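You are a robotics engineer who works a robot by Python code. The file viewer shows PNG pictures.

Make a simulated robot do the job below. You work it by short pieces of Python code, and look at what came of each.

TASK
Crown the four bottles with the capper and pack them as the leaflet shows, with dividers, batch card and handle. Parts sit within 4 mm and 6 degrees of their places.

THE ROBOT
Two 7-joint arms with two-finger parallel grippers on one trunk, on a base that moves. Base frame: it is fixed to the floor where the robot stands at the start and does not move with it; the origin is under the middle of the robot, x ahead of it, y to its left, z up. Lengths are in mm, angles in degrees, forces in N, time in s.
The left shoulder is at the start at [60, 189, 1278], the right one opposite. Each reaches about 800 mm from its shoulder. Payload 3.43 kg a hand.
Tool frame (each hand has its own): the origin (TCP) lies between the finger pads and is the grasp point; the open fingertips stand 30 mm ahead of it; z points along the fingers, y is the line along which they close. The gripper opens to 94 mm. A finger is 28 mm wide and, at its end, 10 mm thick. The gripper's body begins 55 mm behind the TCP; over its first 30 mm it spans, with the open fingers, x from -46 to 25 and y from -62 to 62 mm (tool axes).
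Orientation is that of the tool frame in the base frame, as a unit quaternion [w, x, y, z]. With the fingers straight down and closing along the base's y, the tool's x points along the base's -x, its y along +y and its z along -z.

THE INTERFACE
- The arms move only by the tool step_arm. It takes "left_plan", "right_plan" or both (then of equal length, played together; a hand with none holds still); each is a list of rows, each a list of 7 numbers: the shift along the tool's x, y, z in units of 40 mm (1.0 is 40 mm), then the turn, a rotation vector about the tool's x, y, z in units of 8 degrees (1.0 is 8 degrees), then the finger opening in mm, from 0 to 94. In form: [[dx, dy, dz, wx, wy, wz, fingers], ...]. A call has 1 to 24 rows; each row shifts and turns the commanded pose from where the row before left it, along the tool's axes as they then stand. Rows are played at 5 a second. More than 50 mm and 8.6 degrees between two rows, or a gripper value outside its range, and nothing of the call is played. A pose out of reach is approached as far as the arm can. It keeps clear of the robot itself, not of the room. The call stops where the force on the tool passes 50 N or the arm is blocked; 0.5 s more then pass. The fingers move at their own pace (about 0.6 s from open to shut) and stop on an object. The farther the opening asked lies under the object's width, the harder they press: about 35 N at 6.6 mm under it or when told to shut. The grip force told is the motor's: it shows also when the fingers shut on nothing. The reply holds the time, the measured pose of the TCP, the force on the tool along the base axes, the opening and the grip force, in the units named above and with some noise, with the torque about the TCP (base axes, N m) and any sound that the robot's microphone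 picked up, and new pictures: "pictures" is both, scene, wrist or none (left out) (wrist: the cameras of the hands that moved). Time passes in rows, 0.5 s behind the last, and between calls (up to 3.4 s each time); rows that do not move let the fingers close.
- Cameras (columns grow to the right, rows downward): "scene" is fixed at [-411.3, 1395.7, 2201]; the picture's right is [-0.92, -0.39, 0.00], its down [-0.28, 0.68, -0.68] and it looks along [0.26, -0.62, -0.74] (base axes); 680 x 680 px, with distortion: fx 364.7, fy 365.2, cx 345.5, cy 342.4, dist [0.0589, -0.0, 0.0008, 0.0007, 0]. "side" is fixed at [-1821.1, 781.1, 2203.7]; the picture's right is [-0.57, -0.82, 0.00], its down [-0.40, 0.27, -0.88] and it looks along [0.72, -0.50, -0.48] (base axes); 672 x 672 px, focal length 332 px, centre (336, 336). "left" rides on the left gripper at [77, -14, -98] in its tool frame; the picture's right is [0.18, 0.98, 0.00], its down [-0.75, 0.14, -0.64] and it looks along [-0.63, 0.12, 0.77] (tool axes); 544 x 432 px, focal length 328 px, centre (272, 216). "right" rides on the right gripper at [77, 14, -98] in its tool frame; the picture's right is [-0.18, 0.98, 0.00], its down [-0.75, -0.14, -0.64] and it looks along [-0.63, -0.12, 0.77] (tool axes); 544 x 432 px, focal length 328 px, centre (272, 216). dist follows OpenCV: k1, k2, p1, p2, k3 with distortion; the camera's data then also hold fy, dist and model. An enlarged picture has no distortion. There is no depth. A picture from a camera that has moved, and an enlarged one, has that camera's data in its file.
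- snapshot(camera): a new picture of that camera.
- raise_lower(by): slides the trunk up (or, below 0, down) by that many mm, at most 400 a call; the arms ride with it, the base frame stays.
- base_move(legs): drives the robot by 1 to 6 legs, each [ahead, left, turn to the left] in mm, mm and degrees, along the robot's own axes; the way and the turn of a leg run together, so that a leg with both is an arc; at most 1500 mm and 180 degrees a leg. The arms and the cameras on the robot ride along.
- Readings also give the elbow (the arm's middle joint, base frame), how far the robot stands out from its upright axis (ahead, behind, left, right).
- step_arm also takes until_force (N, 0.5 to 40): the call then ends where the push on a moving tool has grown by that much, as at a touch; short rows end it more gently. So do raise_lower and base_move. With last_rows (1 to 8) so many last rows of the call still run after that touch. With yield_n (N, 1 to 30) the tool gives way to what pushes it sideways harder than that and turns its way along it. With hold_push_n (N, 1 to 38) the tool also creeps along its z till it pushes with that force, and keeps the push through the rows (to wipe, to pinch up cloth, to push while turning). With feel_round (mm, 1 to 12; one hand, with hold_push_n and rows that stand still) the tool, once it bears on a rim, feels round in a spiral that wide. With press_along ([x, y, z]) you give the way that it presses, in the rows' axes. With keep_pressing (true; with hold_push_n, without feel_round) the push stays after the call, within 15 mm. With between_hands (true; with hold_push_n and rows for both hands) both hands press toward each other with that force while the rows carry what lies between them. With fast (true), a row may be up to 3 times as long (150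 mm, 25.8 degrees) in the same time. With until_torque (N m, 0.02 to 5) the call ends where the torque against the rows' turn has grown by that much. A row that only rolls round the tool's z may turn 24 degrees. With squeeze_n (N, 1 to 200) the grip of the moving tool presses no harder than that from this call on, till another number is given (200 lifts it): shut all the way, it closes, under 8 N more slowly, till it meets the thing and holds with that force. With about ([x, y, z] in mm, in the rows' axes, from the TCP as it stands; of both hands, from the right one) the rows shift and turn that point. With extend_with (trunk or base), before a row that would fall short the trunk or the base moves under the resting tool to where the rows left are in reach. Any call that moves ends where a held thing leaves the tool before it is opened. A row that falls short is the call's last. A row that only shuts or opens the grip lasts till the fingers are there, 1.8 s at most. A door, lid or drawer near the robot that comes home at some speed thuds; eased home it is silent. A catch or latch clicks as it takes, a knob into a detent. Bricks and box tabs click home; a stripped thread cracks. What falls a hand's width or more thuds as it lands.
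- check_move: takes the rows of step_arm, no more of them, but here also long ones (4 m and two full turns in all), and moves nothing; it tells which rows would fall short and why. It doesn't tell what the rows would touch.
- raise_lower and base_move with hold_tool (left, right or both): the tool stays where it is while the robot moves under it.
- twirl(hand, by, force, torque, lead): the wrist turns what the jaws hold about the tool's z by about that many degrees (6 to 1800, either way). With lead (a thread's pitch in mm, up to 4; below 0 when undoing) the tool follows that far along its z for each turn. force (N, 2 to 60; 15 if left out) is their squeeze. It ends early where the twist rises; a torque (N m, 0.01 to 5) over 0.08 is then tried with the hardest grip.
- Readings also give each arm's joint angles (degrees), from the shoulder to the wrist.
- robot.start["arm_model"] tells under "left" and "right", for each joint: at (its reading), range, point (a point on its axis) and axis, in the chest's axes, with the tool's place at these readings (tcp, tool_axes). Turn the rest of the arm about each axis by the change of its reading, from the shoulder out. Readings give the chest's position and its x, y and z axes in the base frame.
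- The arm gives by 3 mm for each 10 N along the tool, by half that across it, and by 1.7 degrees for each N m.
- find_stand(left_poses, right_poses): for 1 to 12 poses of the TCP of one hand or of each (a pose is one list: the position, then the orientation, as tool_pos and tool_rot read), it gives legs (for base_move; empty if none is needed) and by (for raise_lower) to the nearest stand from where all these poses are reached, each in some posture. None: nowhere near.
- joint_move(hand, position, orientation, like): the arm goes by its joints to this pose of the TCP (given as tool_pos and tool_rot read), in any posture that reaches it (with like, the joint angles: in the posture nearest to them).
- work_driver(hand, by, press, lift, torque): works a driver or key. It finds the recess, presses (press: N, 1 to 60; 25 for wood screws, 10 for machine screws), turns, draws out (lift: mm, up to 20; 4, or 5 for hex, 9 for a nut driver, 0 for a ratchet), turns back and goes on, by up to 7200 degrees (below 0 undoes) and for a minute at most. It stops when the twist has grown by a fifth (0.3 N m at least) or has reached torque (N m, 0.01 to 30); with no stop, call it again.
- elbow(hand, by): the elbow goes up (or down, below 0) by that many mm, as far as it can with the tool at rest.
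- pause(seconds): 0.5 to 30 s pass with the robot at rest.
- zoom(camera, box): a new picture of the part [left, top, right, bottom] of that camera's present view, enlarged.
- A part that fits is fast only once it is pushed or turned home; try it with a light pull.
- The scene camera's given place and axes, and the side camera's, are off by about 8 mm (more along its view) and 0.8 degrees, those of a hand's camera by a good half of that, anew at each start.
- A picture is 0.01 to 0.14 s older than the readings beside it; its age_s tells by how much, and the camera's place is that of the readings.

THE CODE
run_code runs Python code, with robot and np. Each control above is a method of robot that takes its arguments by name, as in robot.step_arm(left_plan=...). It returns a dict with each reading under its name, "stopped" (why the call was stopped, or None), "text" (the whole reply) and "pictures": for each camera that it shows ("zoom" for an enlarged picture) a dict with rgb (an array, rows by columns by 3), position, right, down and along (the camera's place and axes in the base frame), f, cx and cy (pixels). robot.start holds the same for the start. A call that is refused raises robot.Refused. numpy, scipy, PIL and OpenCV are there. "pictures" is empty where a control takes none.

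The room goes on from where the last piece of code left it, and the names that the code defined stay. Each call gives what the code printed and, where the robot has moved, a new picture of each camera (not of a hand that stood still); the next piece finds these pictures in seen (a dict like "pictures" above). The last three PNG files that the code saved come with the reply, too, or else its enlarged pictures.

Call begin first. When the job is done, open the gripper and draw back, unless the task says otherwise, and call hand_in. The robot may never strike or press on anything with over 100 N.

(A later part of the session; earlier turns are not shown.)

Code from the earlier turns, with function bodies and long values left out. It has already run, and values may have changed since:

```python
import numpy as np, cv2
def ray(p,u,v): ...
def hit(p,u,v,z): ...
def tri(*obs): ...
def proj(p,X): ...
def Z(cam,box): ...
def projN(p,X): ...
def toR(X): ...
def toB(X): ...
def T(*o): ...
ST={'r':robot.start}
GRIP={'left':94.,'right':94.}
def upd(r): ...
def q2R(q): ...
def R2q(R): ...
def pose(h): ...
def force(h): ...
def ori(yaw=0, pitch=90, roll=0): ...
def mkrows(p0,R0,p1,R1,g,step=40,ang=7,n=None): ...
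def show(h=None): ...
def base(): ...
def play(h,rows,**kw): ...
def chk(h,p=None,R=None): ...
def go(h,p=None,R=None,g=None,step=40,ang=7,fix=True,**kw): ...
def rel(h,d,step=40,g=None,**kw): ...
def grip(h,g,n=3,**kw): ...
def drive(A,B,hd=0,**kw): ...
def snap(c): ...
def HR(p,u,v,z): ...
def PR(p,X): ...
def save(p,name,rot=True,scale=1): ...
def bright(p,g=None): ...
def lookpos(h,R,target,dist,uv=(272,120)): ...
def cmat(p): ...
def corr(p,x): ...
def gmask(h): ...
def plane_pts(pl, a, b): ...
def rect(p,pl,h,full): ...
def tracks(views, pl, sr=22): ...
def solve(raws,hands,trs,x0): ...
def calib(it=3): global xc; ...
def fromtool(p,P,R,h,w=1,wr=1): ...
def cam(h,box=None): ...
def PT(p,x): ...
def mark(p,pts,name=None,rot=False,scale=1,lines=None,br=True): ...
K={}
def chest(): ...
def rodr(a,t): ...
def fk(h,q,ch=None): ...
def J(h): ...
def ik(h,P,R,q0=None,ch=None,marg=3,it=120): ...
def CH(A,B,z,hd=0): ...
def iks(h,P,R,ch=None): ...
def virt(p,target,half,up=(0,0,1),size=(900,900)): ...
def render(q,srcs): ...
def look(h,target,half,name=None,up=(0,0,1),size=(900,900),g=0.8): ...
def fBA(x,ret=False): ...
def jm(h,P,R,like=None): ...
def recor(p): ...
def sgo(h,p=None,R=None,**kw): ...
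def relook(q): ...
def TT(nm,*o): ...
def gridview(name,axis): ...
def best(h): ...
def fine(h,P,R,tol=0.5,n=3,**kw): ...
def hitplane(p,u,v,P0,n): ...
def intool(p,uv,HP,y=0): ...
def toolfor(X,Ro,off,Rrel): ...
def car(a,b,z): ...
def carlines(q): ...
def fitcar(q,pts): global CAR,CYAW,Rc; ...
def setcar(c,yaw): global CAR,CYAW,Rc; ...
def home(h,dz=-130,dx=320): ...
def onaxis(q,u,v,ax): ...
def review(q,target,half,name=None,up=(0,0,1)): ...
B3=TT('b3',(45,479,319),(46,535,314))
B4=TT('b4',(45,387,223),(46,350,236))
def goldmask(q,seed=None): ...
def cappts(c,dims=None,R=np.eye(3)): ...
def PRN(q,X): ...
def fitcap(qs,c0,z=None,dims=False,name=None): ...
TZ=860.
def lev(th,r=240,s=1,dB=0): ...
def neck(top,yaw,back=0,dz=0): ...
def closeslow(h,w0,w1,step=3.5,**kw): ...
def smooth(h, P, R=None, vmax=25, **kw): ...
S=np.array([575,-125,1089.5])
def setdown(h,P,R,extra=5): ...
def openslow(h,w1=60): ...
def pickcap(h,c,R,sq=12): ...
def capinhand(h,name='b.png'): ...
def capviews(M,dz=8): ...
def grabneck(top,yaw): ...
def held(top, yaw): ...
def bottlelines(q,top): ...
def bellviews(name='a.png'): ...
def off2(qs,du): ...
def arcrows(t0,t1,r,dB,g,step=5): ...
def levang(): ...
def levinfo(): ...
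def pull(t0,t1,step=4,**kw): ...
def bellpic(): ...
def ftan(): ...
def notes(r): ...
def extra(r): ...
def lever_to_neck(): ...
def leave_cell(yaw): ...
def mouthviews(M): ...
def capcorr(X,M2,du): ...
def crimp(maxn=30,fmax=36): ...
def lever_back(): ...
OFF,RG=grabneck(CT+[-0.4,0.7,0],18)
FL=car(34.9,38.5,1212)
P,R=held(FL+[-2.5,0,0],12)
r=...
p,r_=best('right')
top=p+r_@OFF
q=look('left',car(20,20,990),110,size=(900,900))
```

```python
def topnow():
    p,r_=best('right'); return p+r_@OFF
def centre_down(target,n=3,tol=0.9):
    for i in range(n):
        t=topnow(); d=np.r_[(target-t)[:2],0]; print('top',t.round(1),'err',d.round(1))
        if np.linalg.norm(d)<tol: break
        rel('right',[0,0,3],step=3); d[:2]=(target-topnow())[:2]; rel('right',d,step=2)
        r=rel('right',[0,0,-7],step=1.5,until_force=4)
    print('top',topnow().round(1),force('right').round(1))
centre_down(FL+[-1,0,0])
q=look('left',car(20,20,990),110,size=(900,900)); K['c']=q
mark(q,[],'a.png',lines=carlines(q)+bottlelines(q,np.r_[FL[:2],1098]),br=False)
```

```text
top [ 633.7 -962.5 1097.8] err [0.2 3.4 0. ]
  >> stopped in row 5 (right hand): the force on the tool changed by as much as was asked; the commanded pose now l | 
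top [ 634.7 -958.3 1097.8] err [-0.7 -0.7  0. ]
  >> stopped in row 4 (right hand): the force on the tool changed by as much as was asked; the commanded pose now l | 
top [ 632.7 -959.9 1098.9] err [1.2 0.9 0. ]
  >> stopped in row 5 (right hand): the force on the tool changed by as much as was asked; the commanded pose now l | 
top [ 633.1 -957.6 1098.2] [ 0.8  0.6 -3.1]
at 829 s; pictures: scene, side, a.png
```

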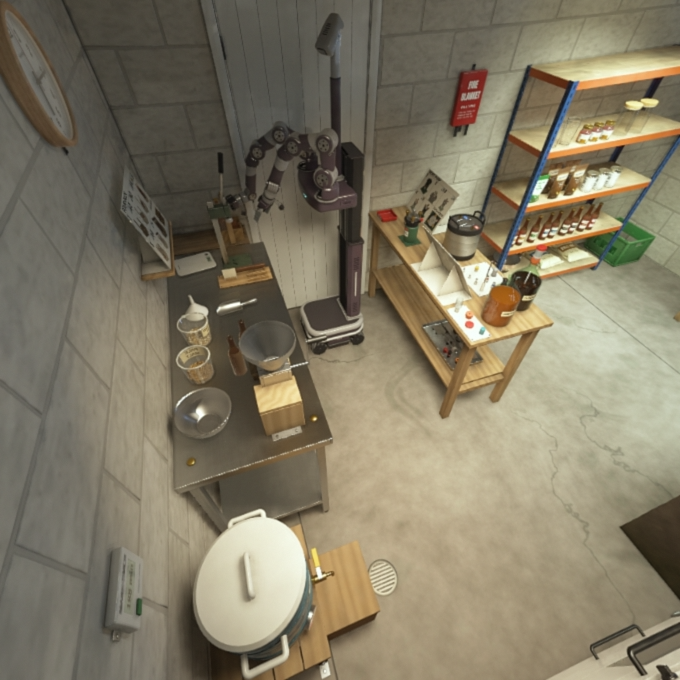

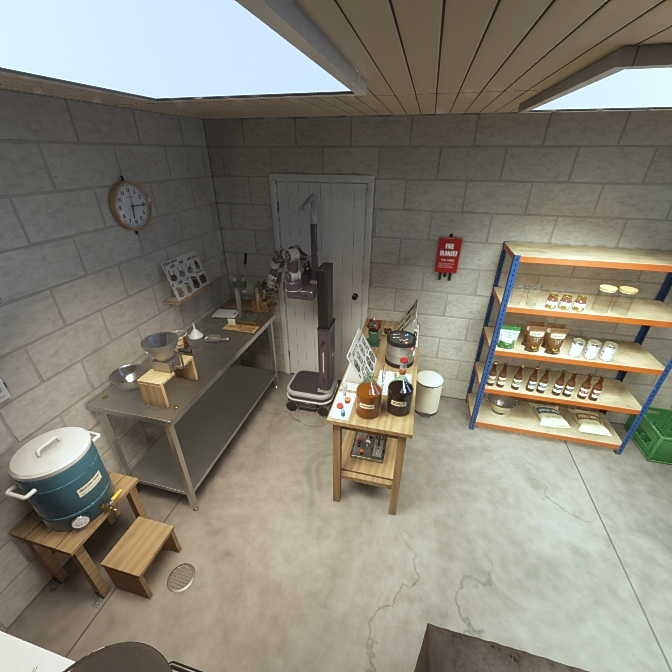

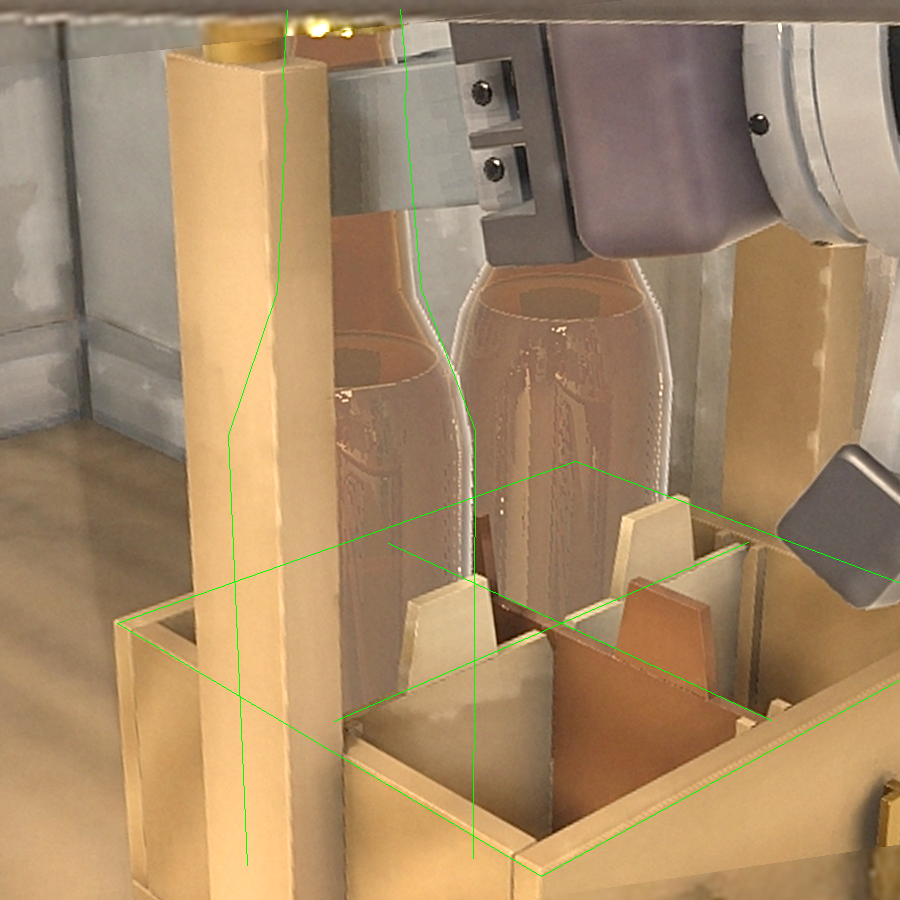

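```python
openslow('right',48); leave_cell(12)
home('left')
sgo('right',[480,-960,1220],ori(0,30),g=94,fix=False)
t=chk('right',[540,-985,1210],ori(0,65))['text']; print(t)
show()
```

```text
left p [ 334.4 -511.3 1250.8] z [ 0.   -0.01 -1.  ] y [ 0.    1.   -0.01] F [0.  0.  0.2] w 93.7 gf 0.1 J [0, -8, 42, 116, 1, 30, -1]
every row is in reach
left p [ 332.8 -511.6 1250.1] z [ 0. -0. -1.] y [ 0.01  1.   -0.  ] F [-0.1  0.3 -0.4] w 93.7 gf 0.0 J [0, -10, 44, 115, 0, 31, 0]
right p [ 478.5 -960.1 1216.8] z [ 0.87  0.   -0.5 ] y [-0.  1. -0.] F [ 0.3 -0.1  0.4] w 93.6 gf 0.0 J [17, 6, 62, 106, -19, -54, 2]
at 839 s; pictures: scene, right, left, side
```

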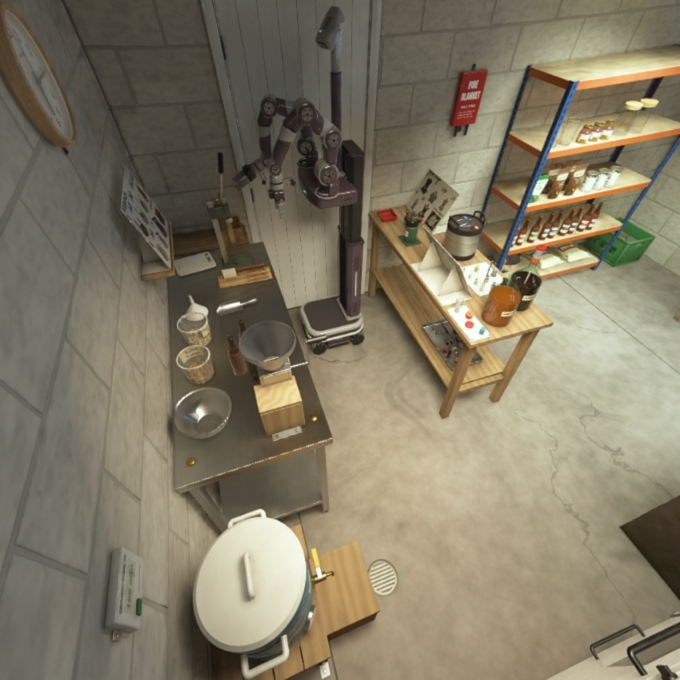

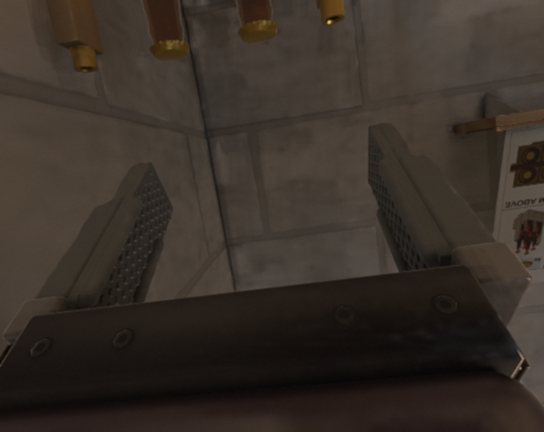

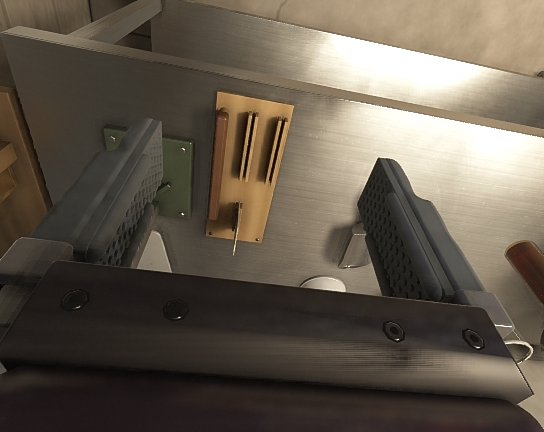

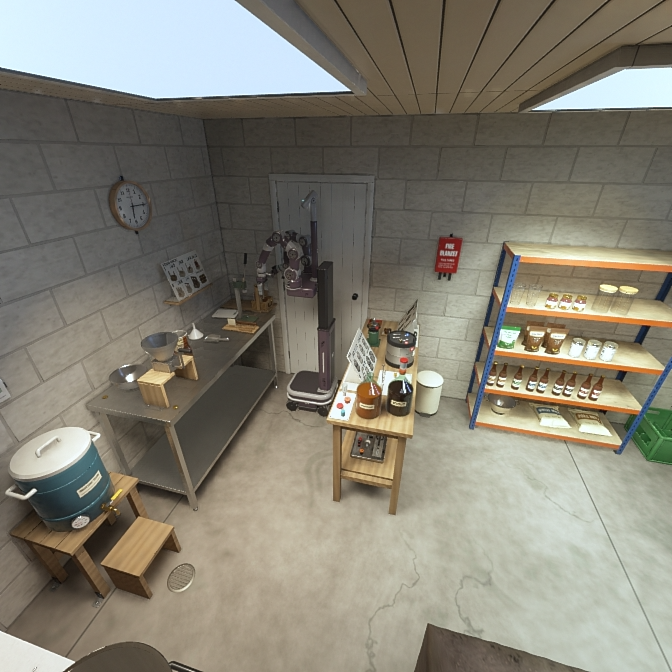

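```python
sgo('right',[560,-983,1200],ori(0,78),fix=False)
def cellview(h='right',name='a.png',half=135,cells=((1,1),(1,-1),(-1,1),(-1,-1))):
    q=look(h,car(0,0,1010),half,up=(1,0,0),size=(1000,1000)); L=carlines(q)
    for a,b in cells:
        P_=PRN(q,cappts(car(34.9*a,38.5*b,1093.5))); L+=[P_[:72],P_[72:]]
    mark(q,[],name,lines=L,br=False); return q
K['c']=cellview()
```

```text
Traceback (most recent call last):
  File "code117", line 2, in <module>
    sgo('right',[560,-983,1200],ori(0,78),fix=False)
    ~~~^^^^^^^^^^^^^^^^^^^^^^^^^^^^^^^^^^^^^^^^^^^^^
  File "code26", line 4, in sgo
    if 'every row' not in t: raise RuntimeError(t)
                             ^^^^^^^^^^^^^^^^^^^^^
RuntimeError: right hand would fall short: row 6, 8 (row 6: the arm can't take that pose from this posture; short by 4.0 mm and 2.0 degrees; another posture of the arm reaches the last pose; with extend_with the robot looks for a place from which the rows are in reach)
at 839 s; pictures: scene, side
```

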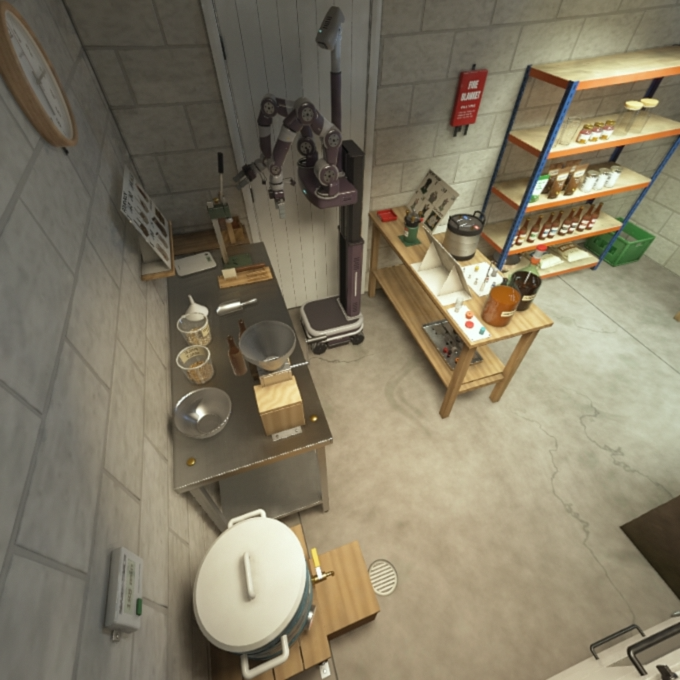

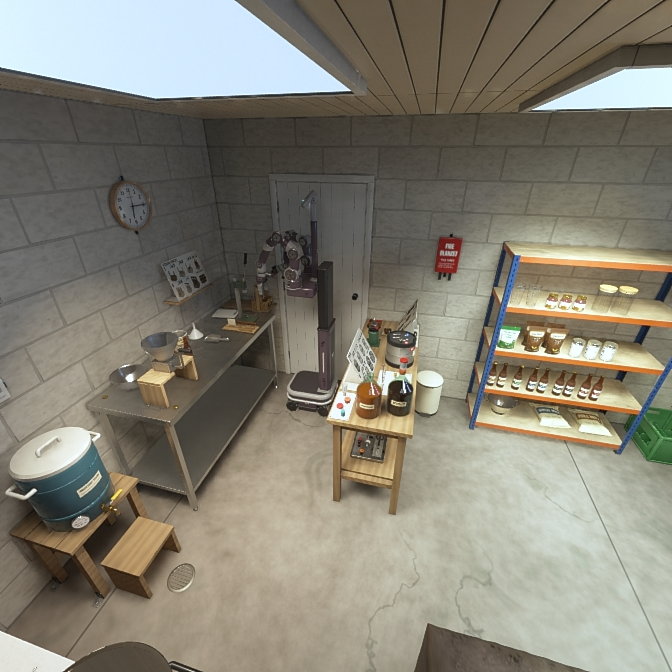

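```python
sgo('right',[540,-985,1210],ori(0,65),fix=False)
def cellview(h='right',name='a.png',half=135,cells=((1,1),(1,-1),(-1,1),(-1,-1))):
    q=look(h,car(0,0,1010),half,up=(1,0,0),size=(1000,1000)); L=carlines(q)
    for a,b in cells:
        P_=PRN(q,cappts(car(34.9*a,38.5*b,1093.5))); L+=[P_[:72],P_[72:]]
    mark(q,[],name,lines=L,br=False); return q
K['c']=cellview(); show('right')
```

```text
>>  | right hand out of reach, approached as far as the arm can: row 6 (row 6: the arm can't take that pose from this posture; short by 4.0 mm and 2.0 degrees)
right p [ 535.8 -983.3 1212. ] z [ 0.46 -0.   -0.89] y [-0.  1. -0.] F [0.5 0.1 0.4] w 93.6 gf 0.1 J [14, 43, -7, 118, -92, -6, 79]
at 841 s; pictures: scene, right, side, a.png
```

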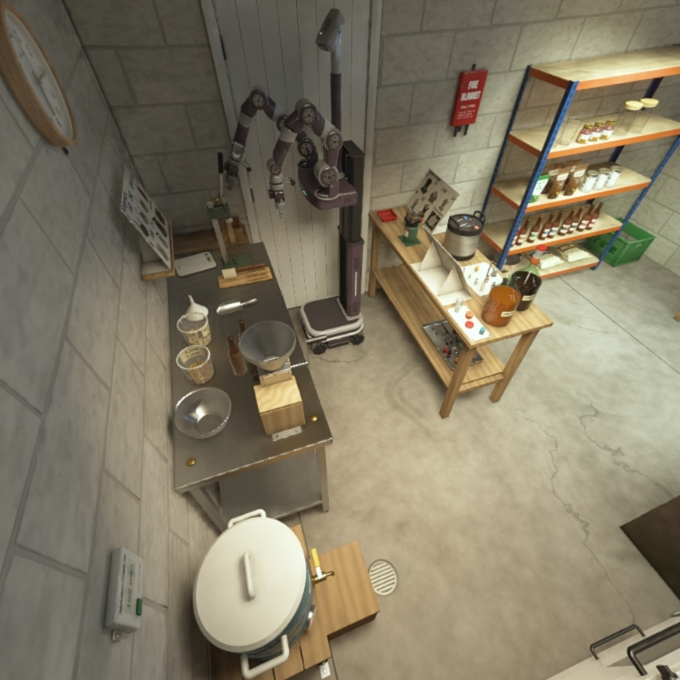

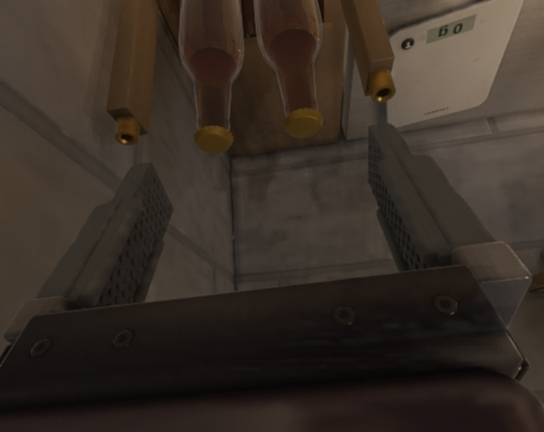

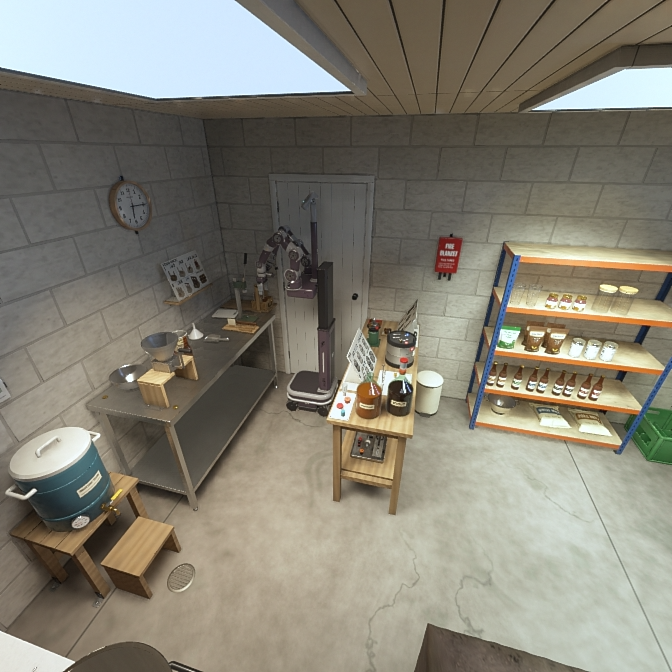

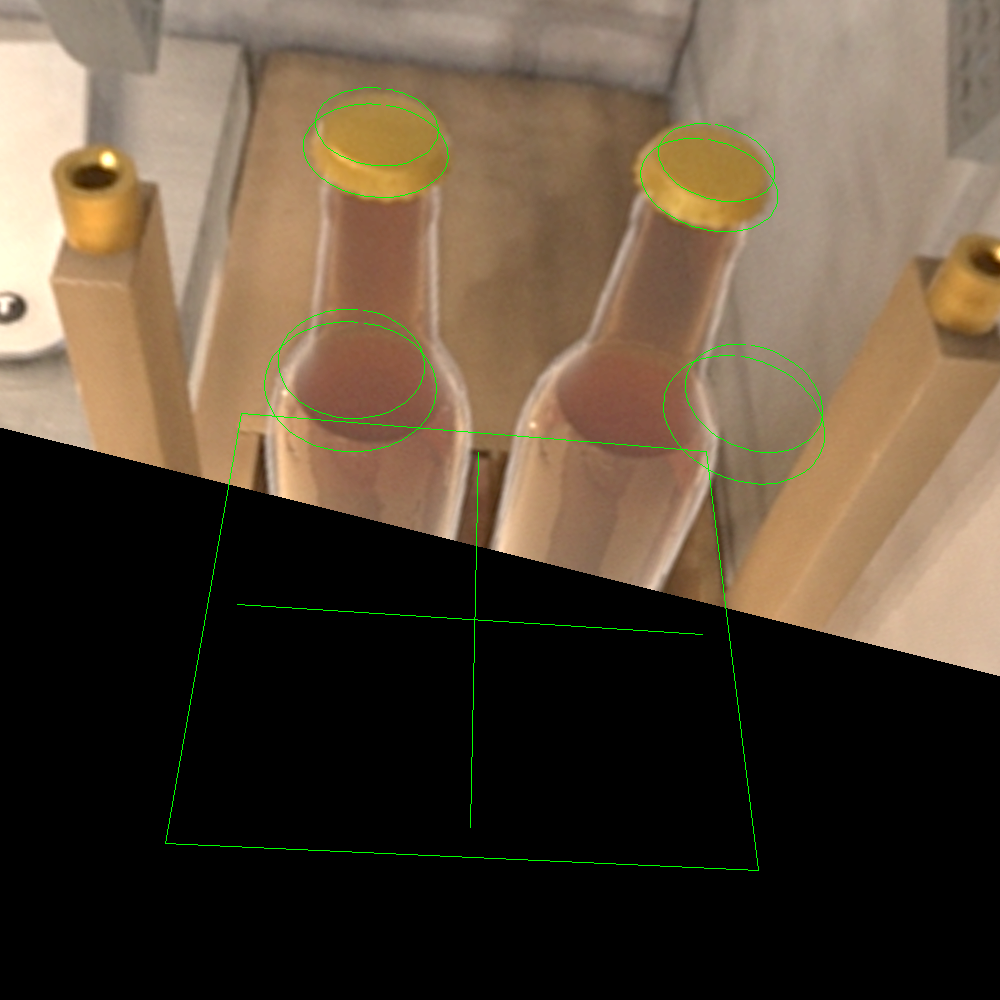

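```python
print([k for k in ST['r'].keys()])
print('elbow',toR(ST['r']['right_elbow']) if 'right_elbow' in ST['r'] else None)
sgo('right',[490,-950,1215],ori(0,45),fix=False); show('right')
sgo('right',[470,-900,1180],ori(0,12),fix=False,g=60); show('right')
drive(-30,-700); drive(-30,-560)
print(B3,B4,S)
```

```text
['stopped', 'text', 'time', 'left_tool_pos', 'left_tool_rot', 'left_force', 'left_torque', 'left_gripper_width', 'left_grasp_force', 'left_joint angles', 'left_elbow', 'right_tool_pos', 'right_tool_rot', 'right_force', 'right_torque', 'right_gripper_width', 'right_grasp_force', 'right_joint angles', 'right_elbow', 'trunk travel left (down, up)', 'robot x, y, heading', 'stands out', 'chest position', 'chest axes', 'pictures', 'arm_model', "left joints allow a turn about the tool's z of", 'left_mean force', 'right_mean force', 'left hand out of reach, approached as far as the arm can', "right joints allow a turn about the tool's z of", 'right hand out of reach, approached as far as the arm can', 'stopped in row 9 (right hand)', 'stopped in row 8 (right hand)', 'stopped in row 5 (left hand)', 'stopped in row 10 (left hand)', 'stopped in row 7 (right hand)', 'stopped in row 6 (right hand)', 'stopped in row 3 (right hand)', 'heard', 'stops so far', 'stopped in row 2 (right hand)', 'stopped in row 10 (right hand)', 'stopped in row 4 (left hand)', 'stopped in row 11 (left hand)', 'stopped in row 5 (right hand)', 'stopped in row 4 (right hand)']
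elbow [ 290.51 -945.56 1622.5 ]
right p [ 491.2 -952.  1216.7] z [ 0.71  0.   -0.71] y [0.   1.   0.01] F [0.  0.  0.6] w 93.6 gf 0.1 J [13, 4, 40, 114, -23, -25, 12]
right p [ 471.7 -900.  1180.1] z [ 0.98 -0.   -0.21] y [ 0.    1.   -0.01] F [-0.   0.4 -0.3] w 59.8 gf 0.1 J [3, 15, 70, 103, -3, -86, -1]
base [ -26.41 -703.94] 0.20000000000000284 chest z 1363.5 trunk [-936.0, 54.0] t 845.4
base [ -34.18 -558.34] -0.20000000000000284 chest z 1363.1 trunk [-936.0, 54.0] t 847.3
[ 661.99   92.71 1090.22] [ 719.84  175.52 1089.47] [ 575.  -125.  1089.5]
at 847 s; pictures: scene, right, left, side
```

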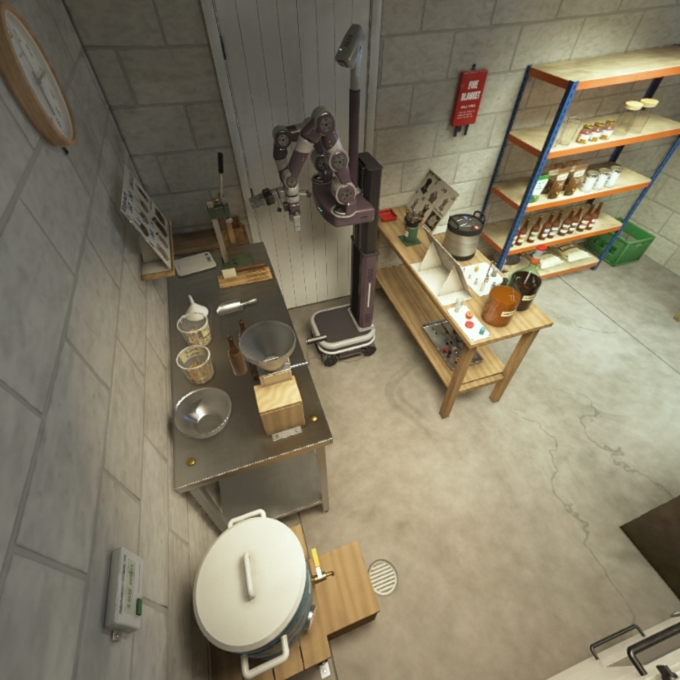

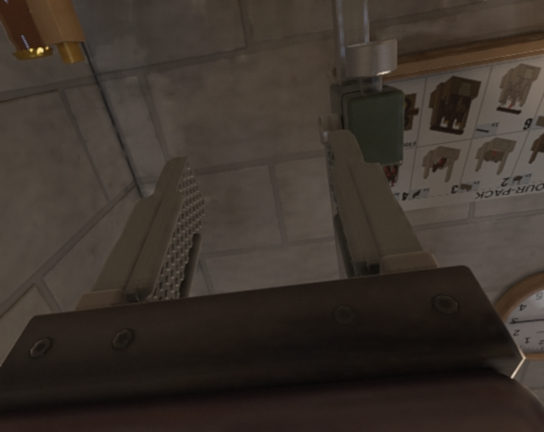

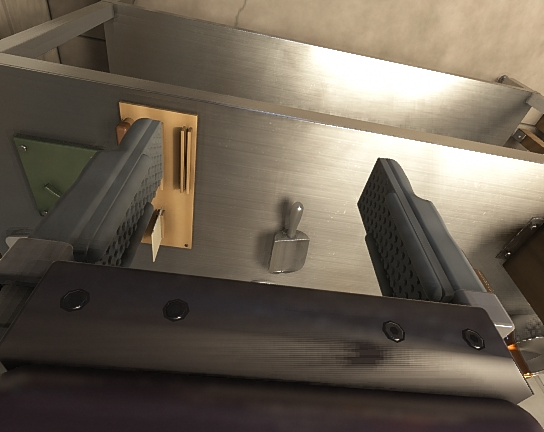

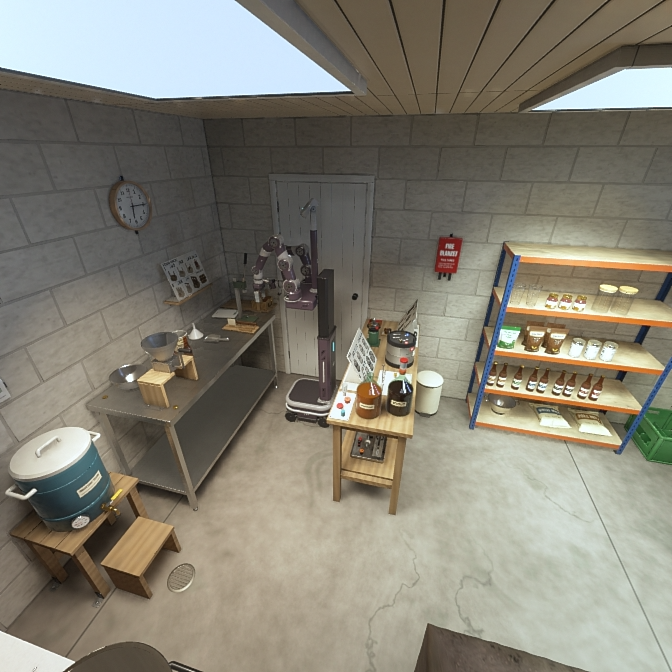

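```python
home('right'); show(); print(ST['r']['stands out'])
sc=snap('scene'); sd=snap('side')
for nm,u,v,z in [('tableFL',332,440,860),('tableBL',175,488,860),('capA',314,419,860),('capB',191,461,860),('drain',383,577,0)]:
    print(nm,HR(sc,u,v,z).round())
save(Z('scene',[150,380,450,680]),'a.png',False); save(Z('side',[0,380,260,640]),'b.png',False)
```

```text
right p [ 289.  -745.5 1233.3] z [-0. -0. -1.] y [ 0.  1. -0.] F [ 0.7  0.2 -0.1] w 59.8 gf 0.1 J [0, -1, 26, 125, 0, 30, 0]
left p [ 290.8 -368.3 1250.9] z [ 0. -0. -1.] y [ 0.  1. -0.] F [0.6 0.3 0.4] w 93.7 gf 0.1 J [0, 10, 3, 138, 0, 30, -1]
right p [ 289.  -745.5 1233.3] z [-0. -0. -1.] y [ 0.  1. -0.] F [ 0.7  0.2 -0.1] w 59.8 gf 0.1 J [0, -1, 26, 125, 0, 30, 0]
[367.0, 265.0, 255.0, 257.0]
tableFL [447. 628. 860.]
tableBL [1036.  615.  860.]
capA [489. 512. 860.]
capB [977. 529. 860.]
drain [313. 986.   0.]
at 850 s; pictures: scene, right, side, a.png, b.png
```

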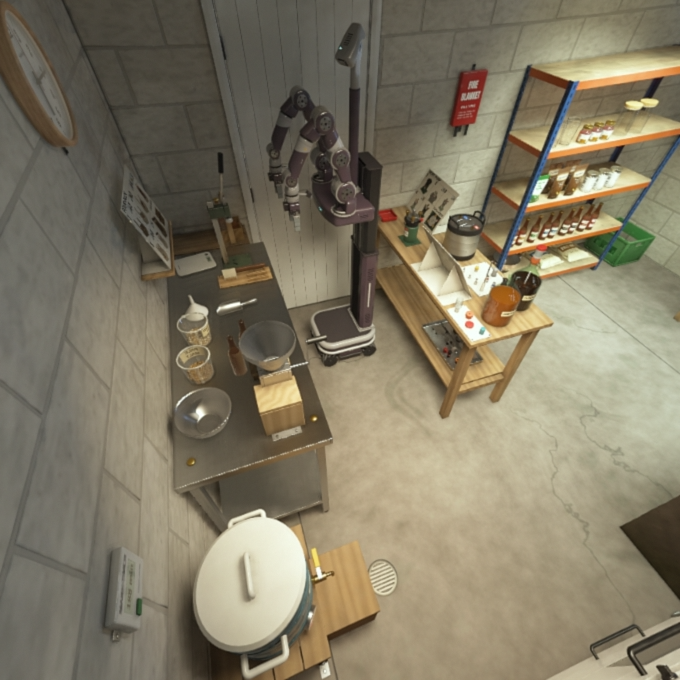

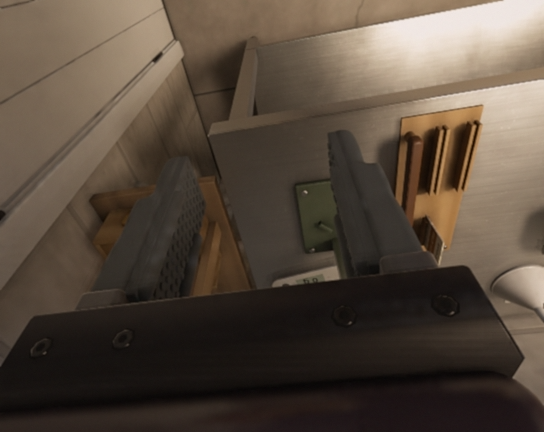

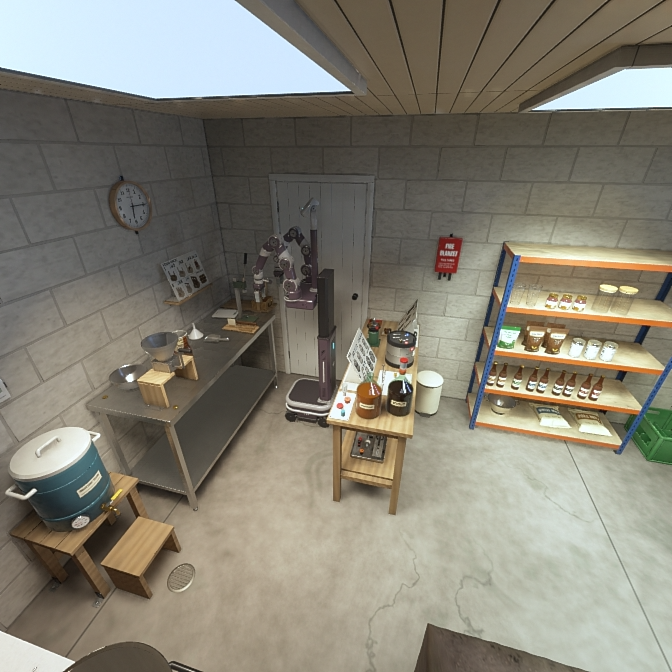

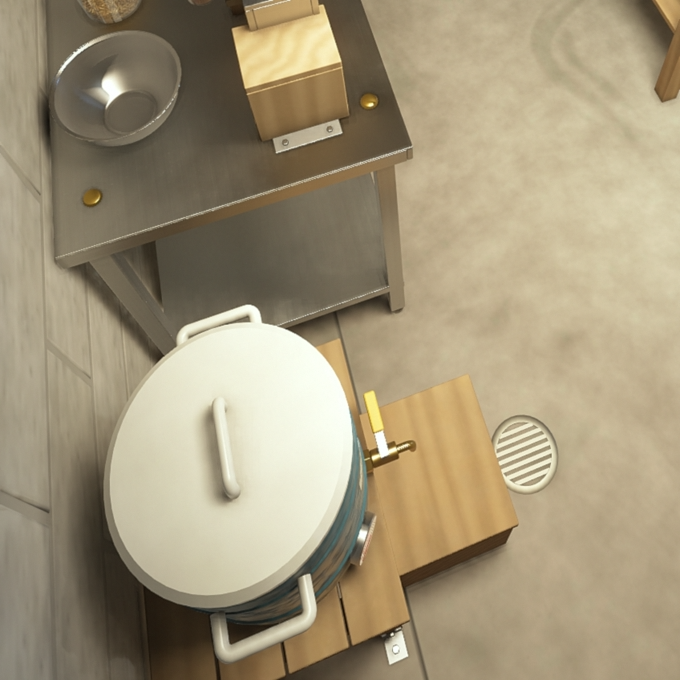

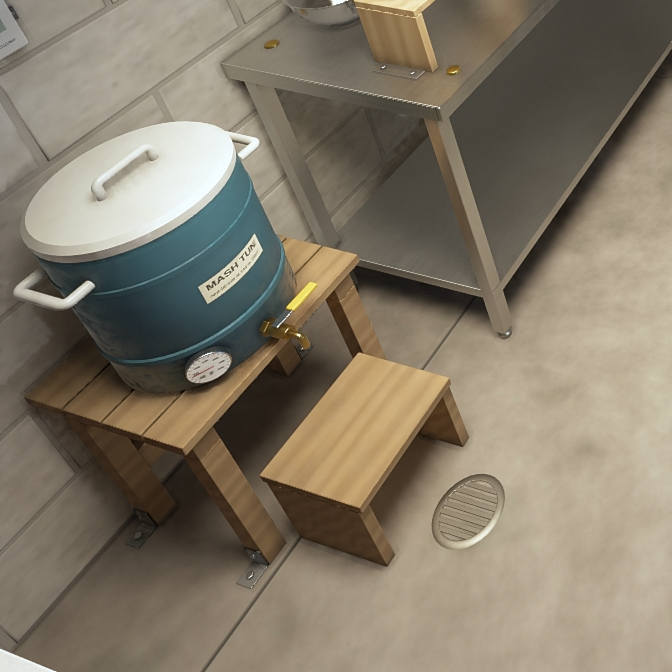

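```python
drive(-30,400)
show()
K['a']=look('left',[480,540,900],230,'a.png',up=(1,0,0))
K['b']=look('right',[560,330,1100],260,'b.png',up=(1,0,0))
```

```text
base [-26.69 389.11] -0.10000000000000142 chest z 1372.2 trunk [-944.0, 46.0] t 854.9
left p [ 296.7  577.2 1250.4] z [ 0. -0. -1.] y [ 0.01  1.   -0.  ] F [ 0.7 -0.5  0.6] w 93.7 gf 0.1 J [0, 10, 3, 138, 0, 29, 0]
right p [ 293.3  200.  1233.5] z [-0. -0. -1.] y [ 0.  1. -0.] F [ 0.1 -0.1  0. ] w 59.8 gf 0.0 J [0, -1, 26, 125, 0, 29, 0]
at 855 s; pictures: scene, right, left, side, a.png, b.png
```

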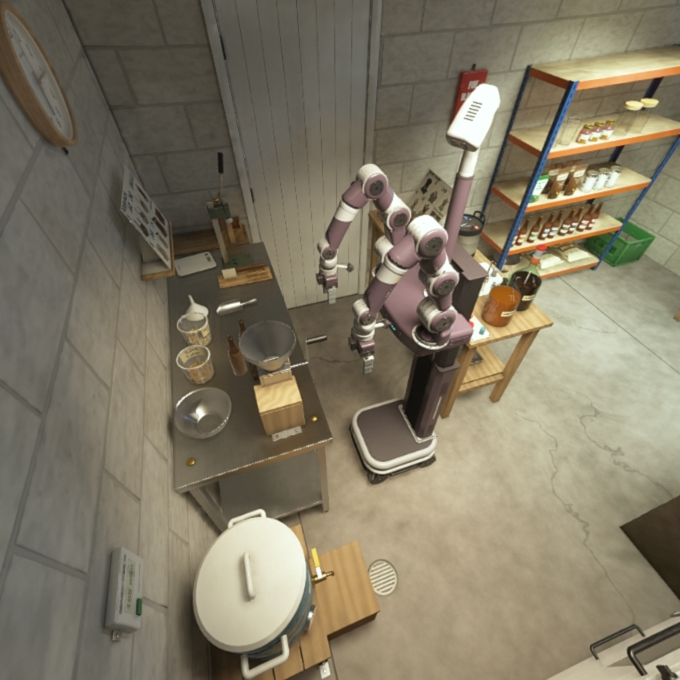

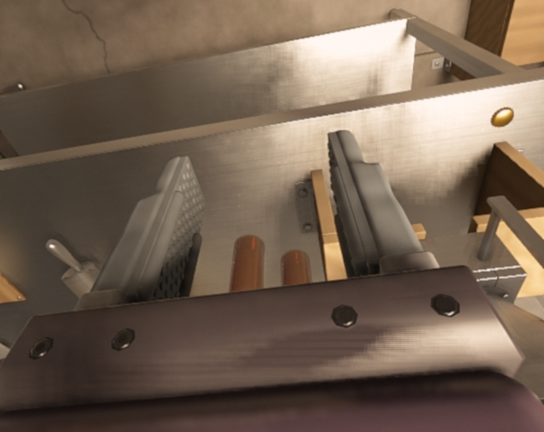

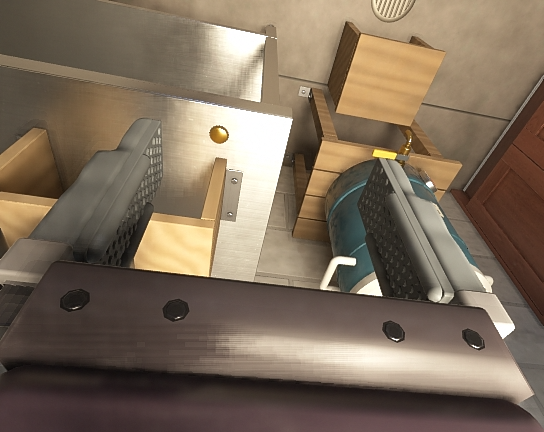

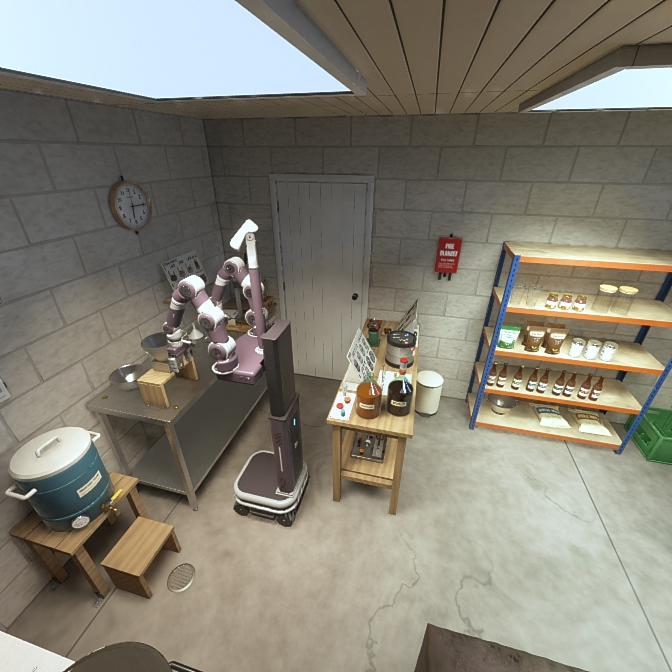

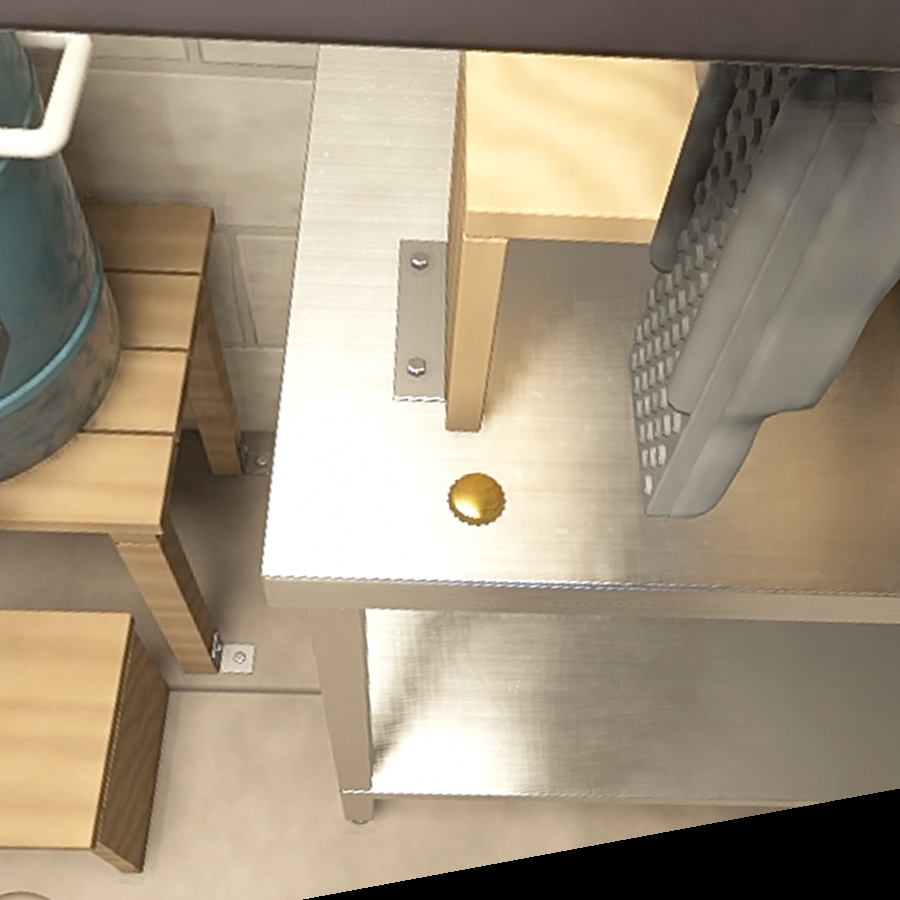

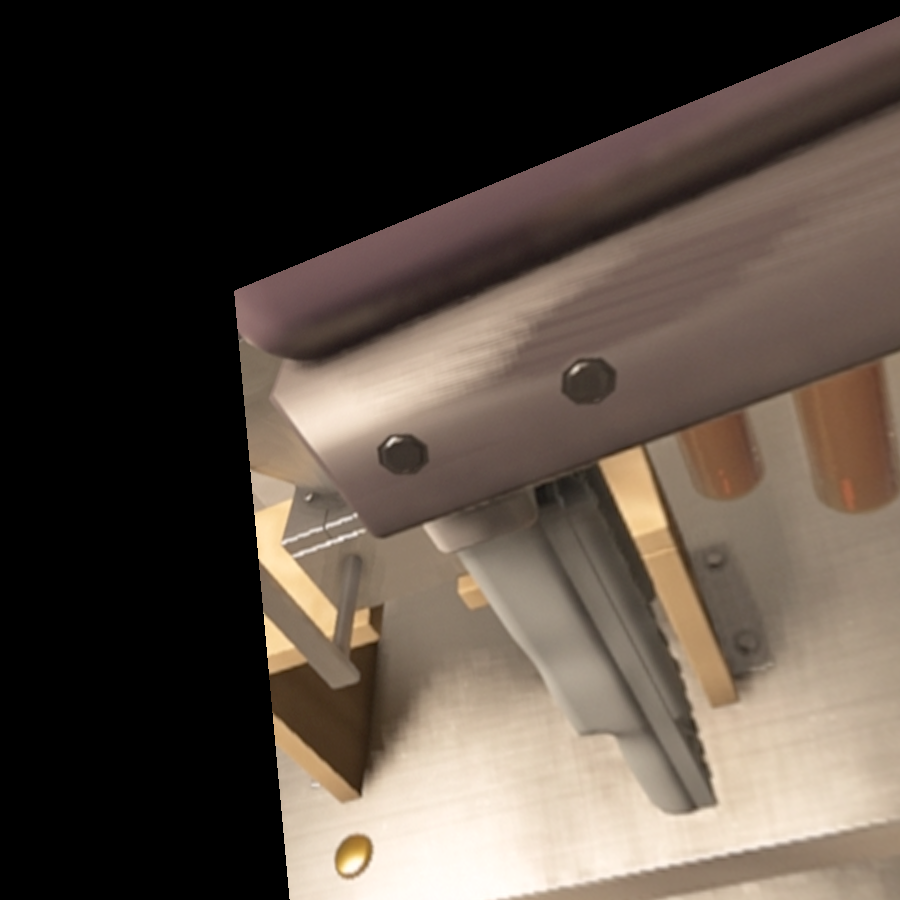

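```python
q=K['a']
for nm,u,v,z in [('capA',476,498,863),('standFL',446,430,860),('standFR',481,430,860),('table corner',262,575,860),('table edge',890,593,860),('table end',318,50,860),('leg',358,820,0),('stool floor near',140,872,0),('stool floor far',170,680,0),('kstand foot',218,672,0),('kstand foot back',240,474,0)]:
    print(nm,HR(q,u,v,z).round(1))
sf=HR(q,446,430,860); print('stand top',onaxis(q,467,214,sf).round(1))
ca=TT('capA',('a',476,498),('b',353,855))
kf=HR(q,140,872,0); print('stool top',onaxis(q,95,848,kf).round())
```

```text
capA [472.2 524.  863. ]
standFL [516.5 540.1 860. ]
standFR [517.2 520.3 860. ]
table corner [426.  634.6 860. ]
table edge [423.4 305.4 860. ]
table end [832.4 632.4 860. ]
leg [464.9 607.4   0. ]
stool floor near [401.8 869.    0. ]
stool floor far [641.1 865.8   0. ]
kstand foot [653.2 803.7   0. ]
kstand foot back [957.7 805.8   0. ]
stand top [ 516.5  540.1 1032.5]
capA [473.  523.7 860. ] [0.6 0.6]
stool top [396. 872. 206.]
at 855 s; pictures: none, as the robot has not moved
```

```python
def captcp(c,R,h,off=0):
    # tip centre over c (shifted by off along the heading), lowest tip corner h over the table
    fw=-R[:,0].copy(); fw[2]=0; fw/=np.linalg.norm(fw)
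    return np.array([c[0],c[1],TZ+h+14*abs(R[2,0])])+off*fw-30*R[:,2]
cA=np.array([472.2,524.0,860]); RA=ori(0,82)
sgo('left',[380,545,1060],RA,g=46,fix=False)
sgo('left',captcp(cA,RA,30,-25),RA,step=25,fix=False)
sgo('left',captcp(cA,RA,22),RA,step=8,until_force=2.5)
show('left')
q=look('left',cA,24,up=(1,0,0),size=(600,600)); cA=fitcap([q],cA,z=TZ,name='a.png')
```

```text
left p [467.9 523.9 912.7] z [ 0.14  0.   -0.99] y [0. 1. 0.] F [0.6 0.2 0.2] w 46.0 gf 0.0 J [-7, 68, 32, 64, -8, 8, 15]
cap [472.15 524.26 860.  ] None rms 0.18
at 861 s; pictures: scene, left, side, a.png
```

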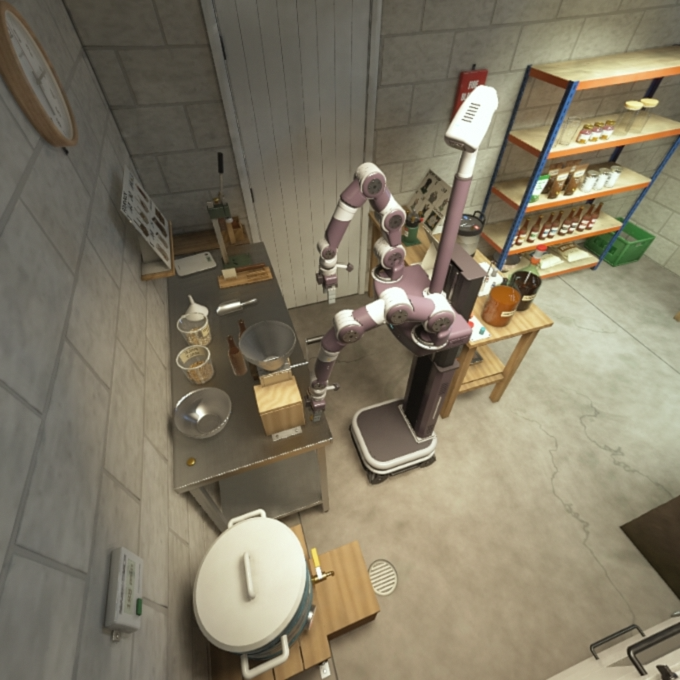

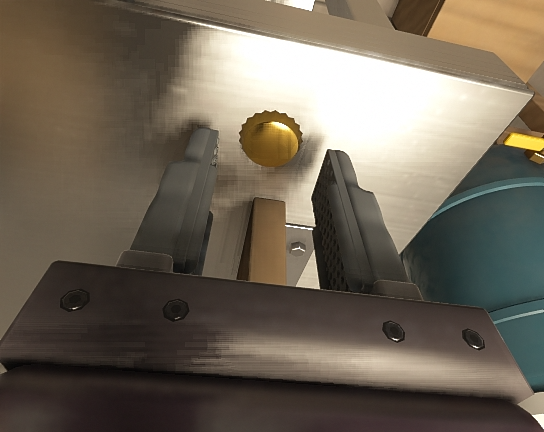

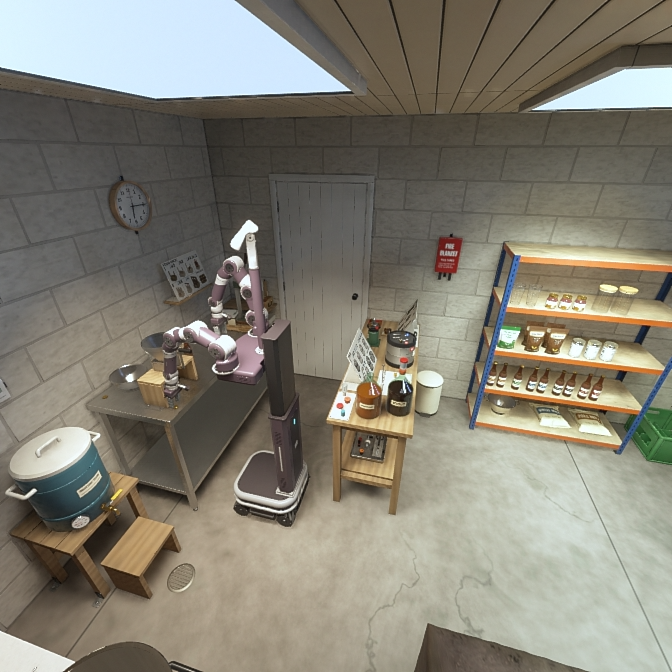

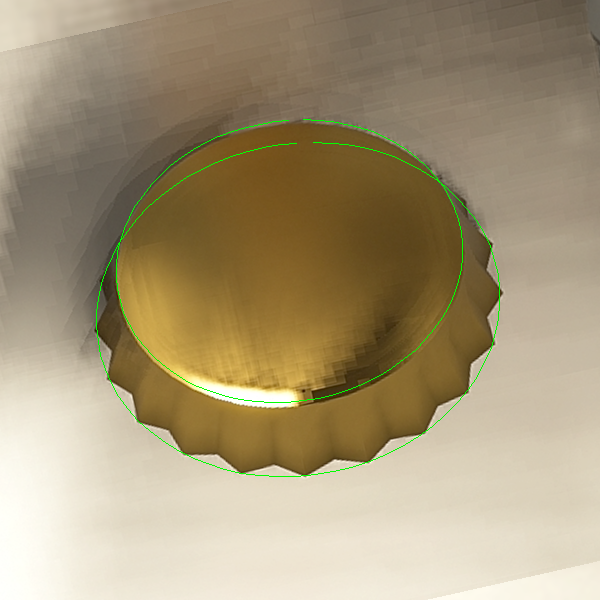

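```python
def pickcap2(h,c,R,sq=12,off=0,lift=8):
    p,r_=best(h); P=captcp(c,R,4,off)
    r=play(h,mkrows(p,r_,P,R,GRIP[h],step=8)+[[0,0,0,0,0,0,GRIP[h]]],until_force=3)
    if r['stopped']: raise RuntimeError('touch')
    p,r_=best(h); d=P-p; d[2]=-8
    r=rel(h,d,step=1.5,until_force=2.5); upd(robot.pause(seconds=0.5)); show(h); print('touch err',(best(h)[0]-captcp(c,R,0,off)).round(1))
    f=max(0,force(h)[2]); rel(h,[0,0,0.3+0.3*f]); 
    p,r_=best(h); print('grip err',(p-captcp(c,R,0,off)).round(1),force(h))
    closeslow(h,GRIP[h],28,squeeze_n=sq); show(h)
    p,r_=best(h); CH_['off']=r_.T@(np.array([c[0],c[1],TZ])-p); CH_['off'][1]=0; CH_['R']=r_.T.copy(); print(CH_['off'])
    rel(h,[0,0,lift],step=3); show(h)
def capinhand2(h,name='b.png'):
    p,r_=best(h); c=p+r_@CH_['off']; q=look(h,c,26,up=-r_[:,0],size=(700,700))
    P_=PRN(q,cappts(q['P']+q['R']@CH_['off'],R=q['R']@CH_['R'])); mark(q,[],name,lines=[P_[:72],P_[72:]],br=False); return q
CH_={}
pickcap2('left',cA,RA); capinhand2('left')
```

```text
>> stopped in row 5 (left hand): the force on the tool changed by as much as was asked; the commanded pose now li | 
left p [468.3 523.  891.9] z [ 0.13 -0.01 -0.99] y [ 0.    1.   -0.01] F [ 0.7 -0.7 -0.7] w 46.0 gf 0.0 J [-7, 73, 29, 61, -4, 9, 12]
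touch err [ 0.1 -0.6  0.2]
grip err [ 0.  -0.6  0.2] [-0.64  0.04  0.  ]
left p [468.4 523.3 892.2] z [ 0.13 -0.01 -0.99] y [-0.    1.   -0.01] F [-0.4  0.5 -0.2] w 31.0 gf 9.5 J [-7, 73, 29, 62, -4, 8, 11]
[ 0.68  0.   32.3 ]
left p [468.2 524.  900.7] z [ 0.13 -0.01 -0.99] y [-0.    1.   -0.01] F [-0.4  0.3  0.5] w 31.0 gf 10.4 J [-7, 71, 30, 63, -4, 9, 11]
at 867 s; pictures: scene, left, side, b.png
```

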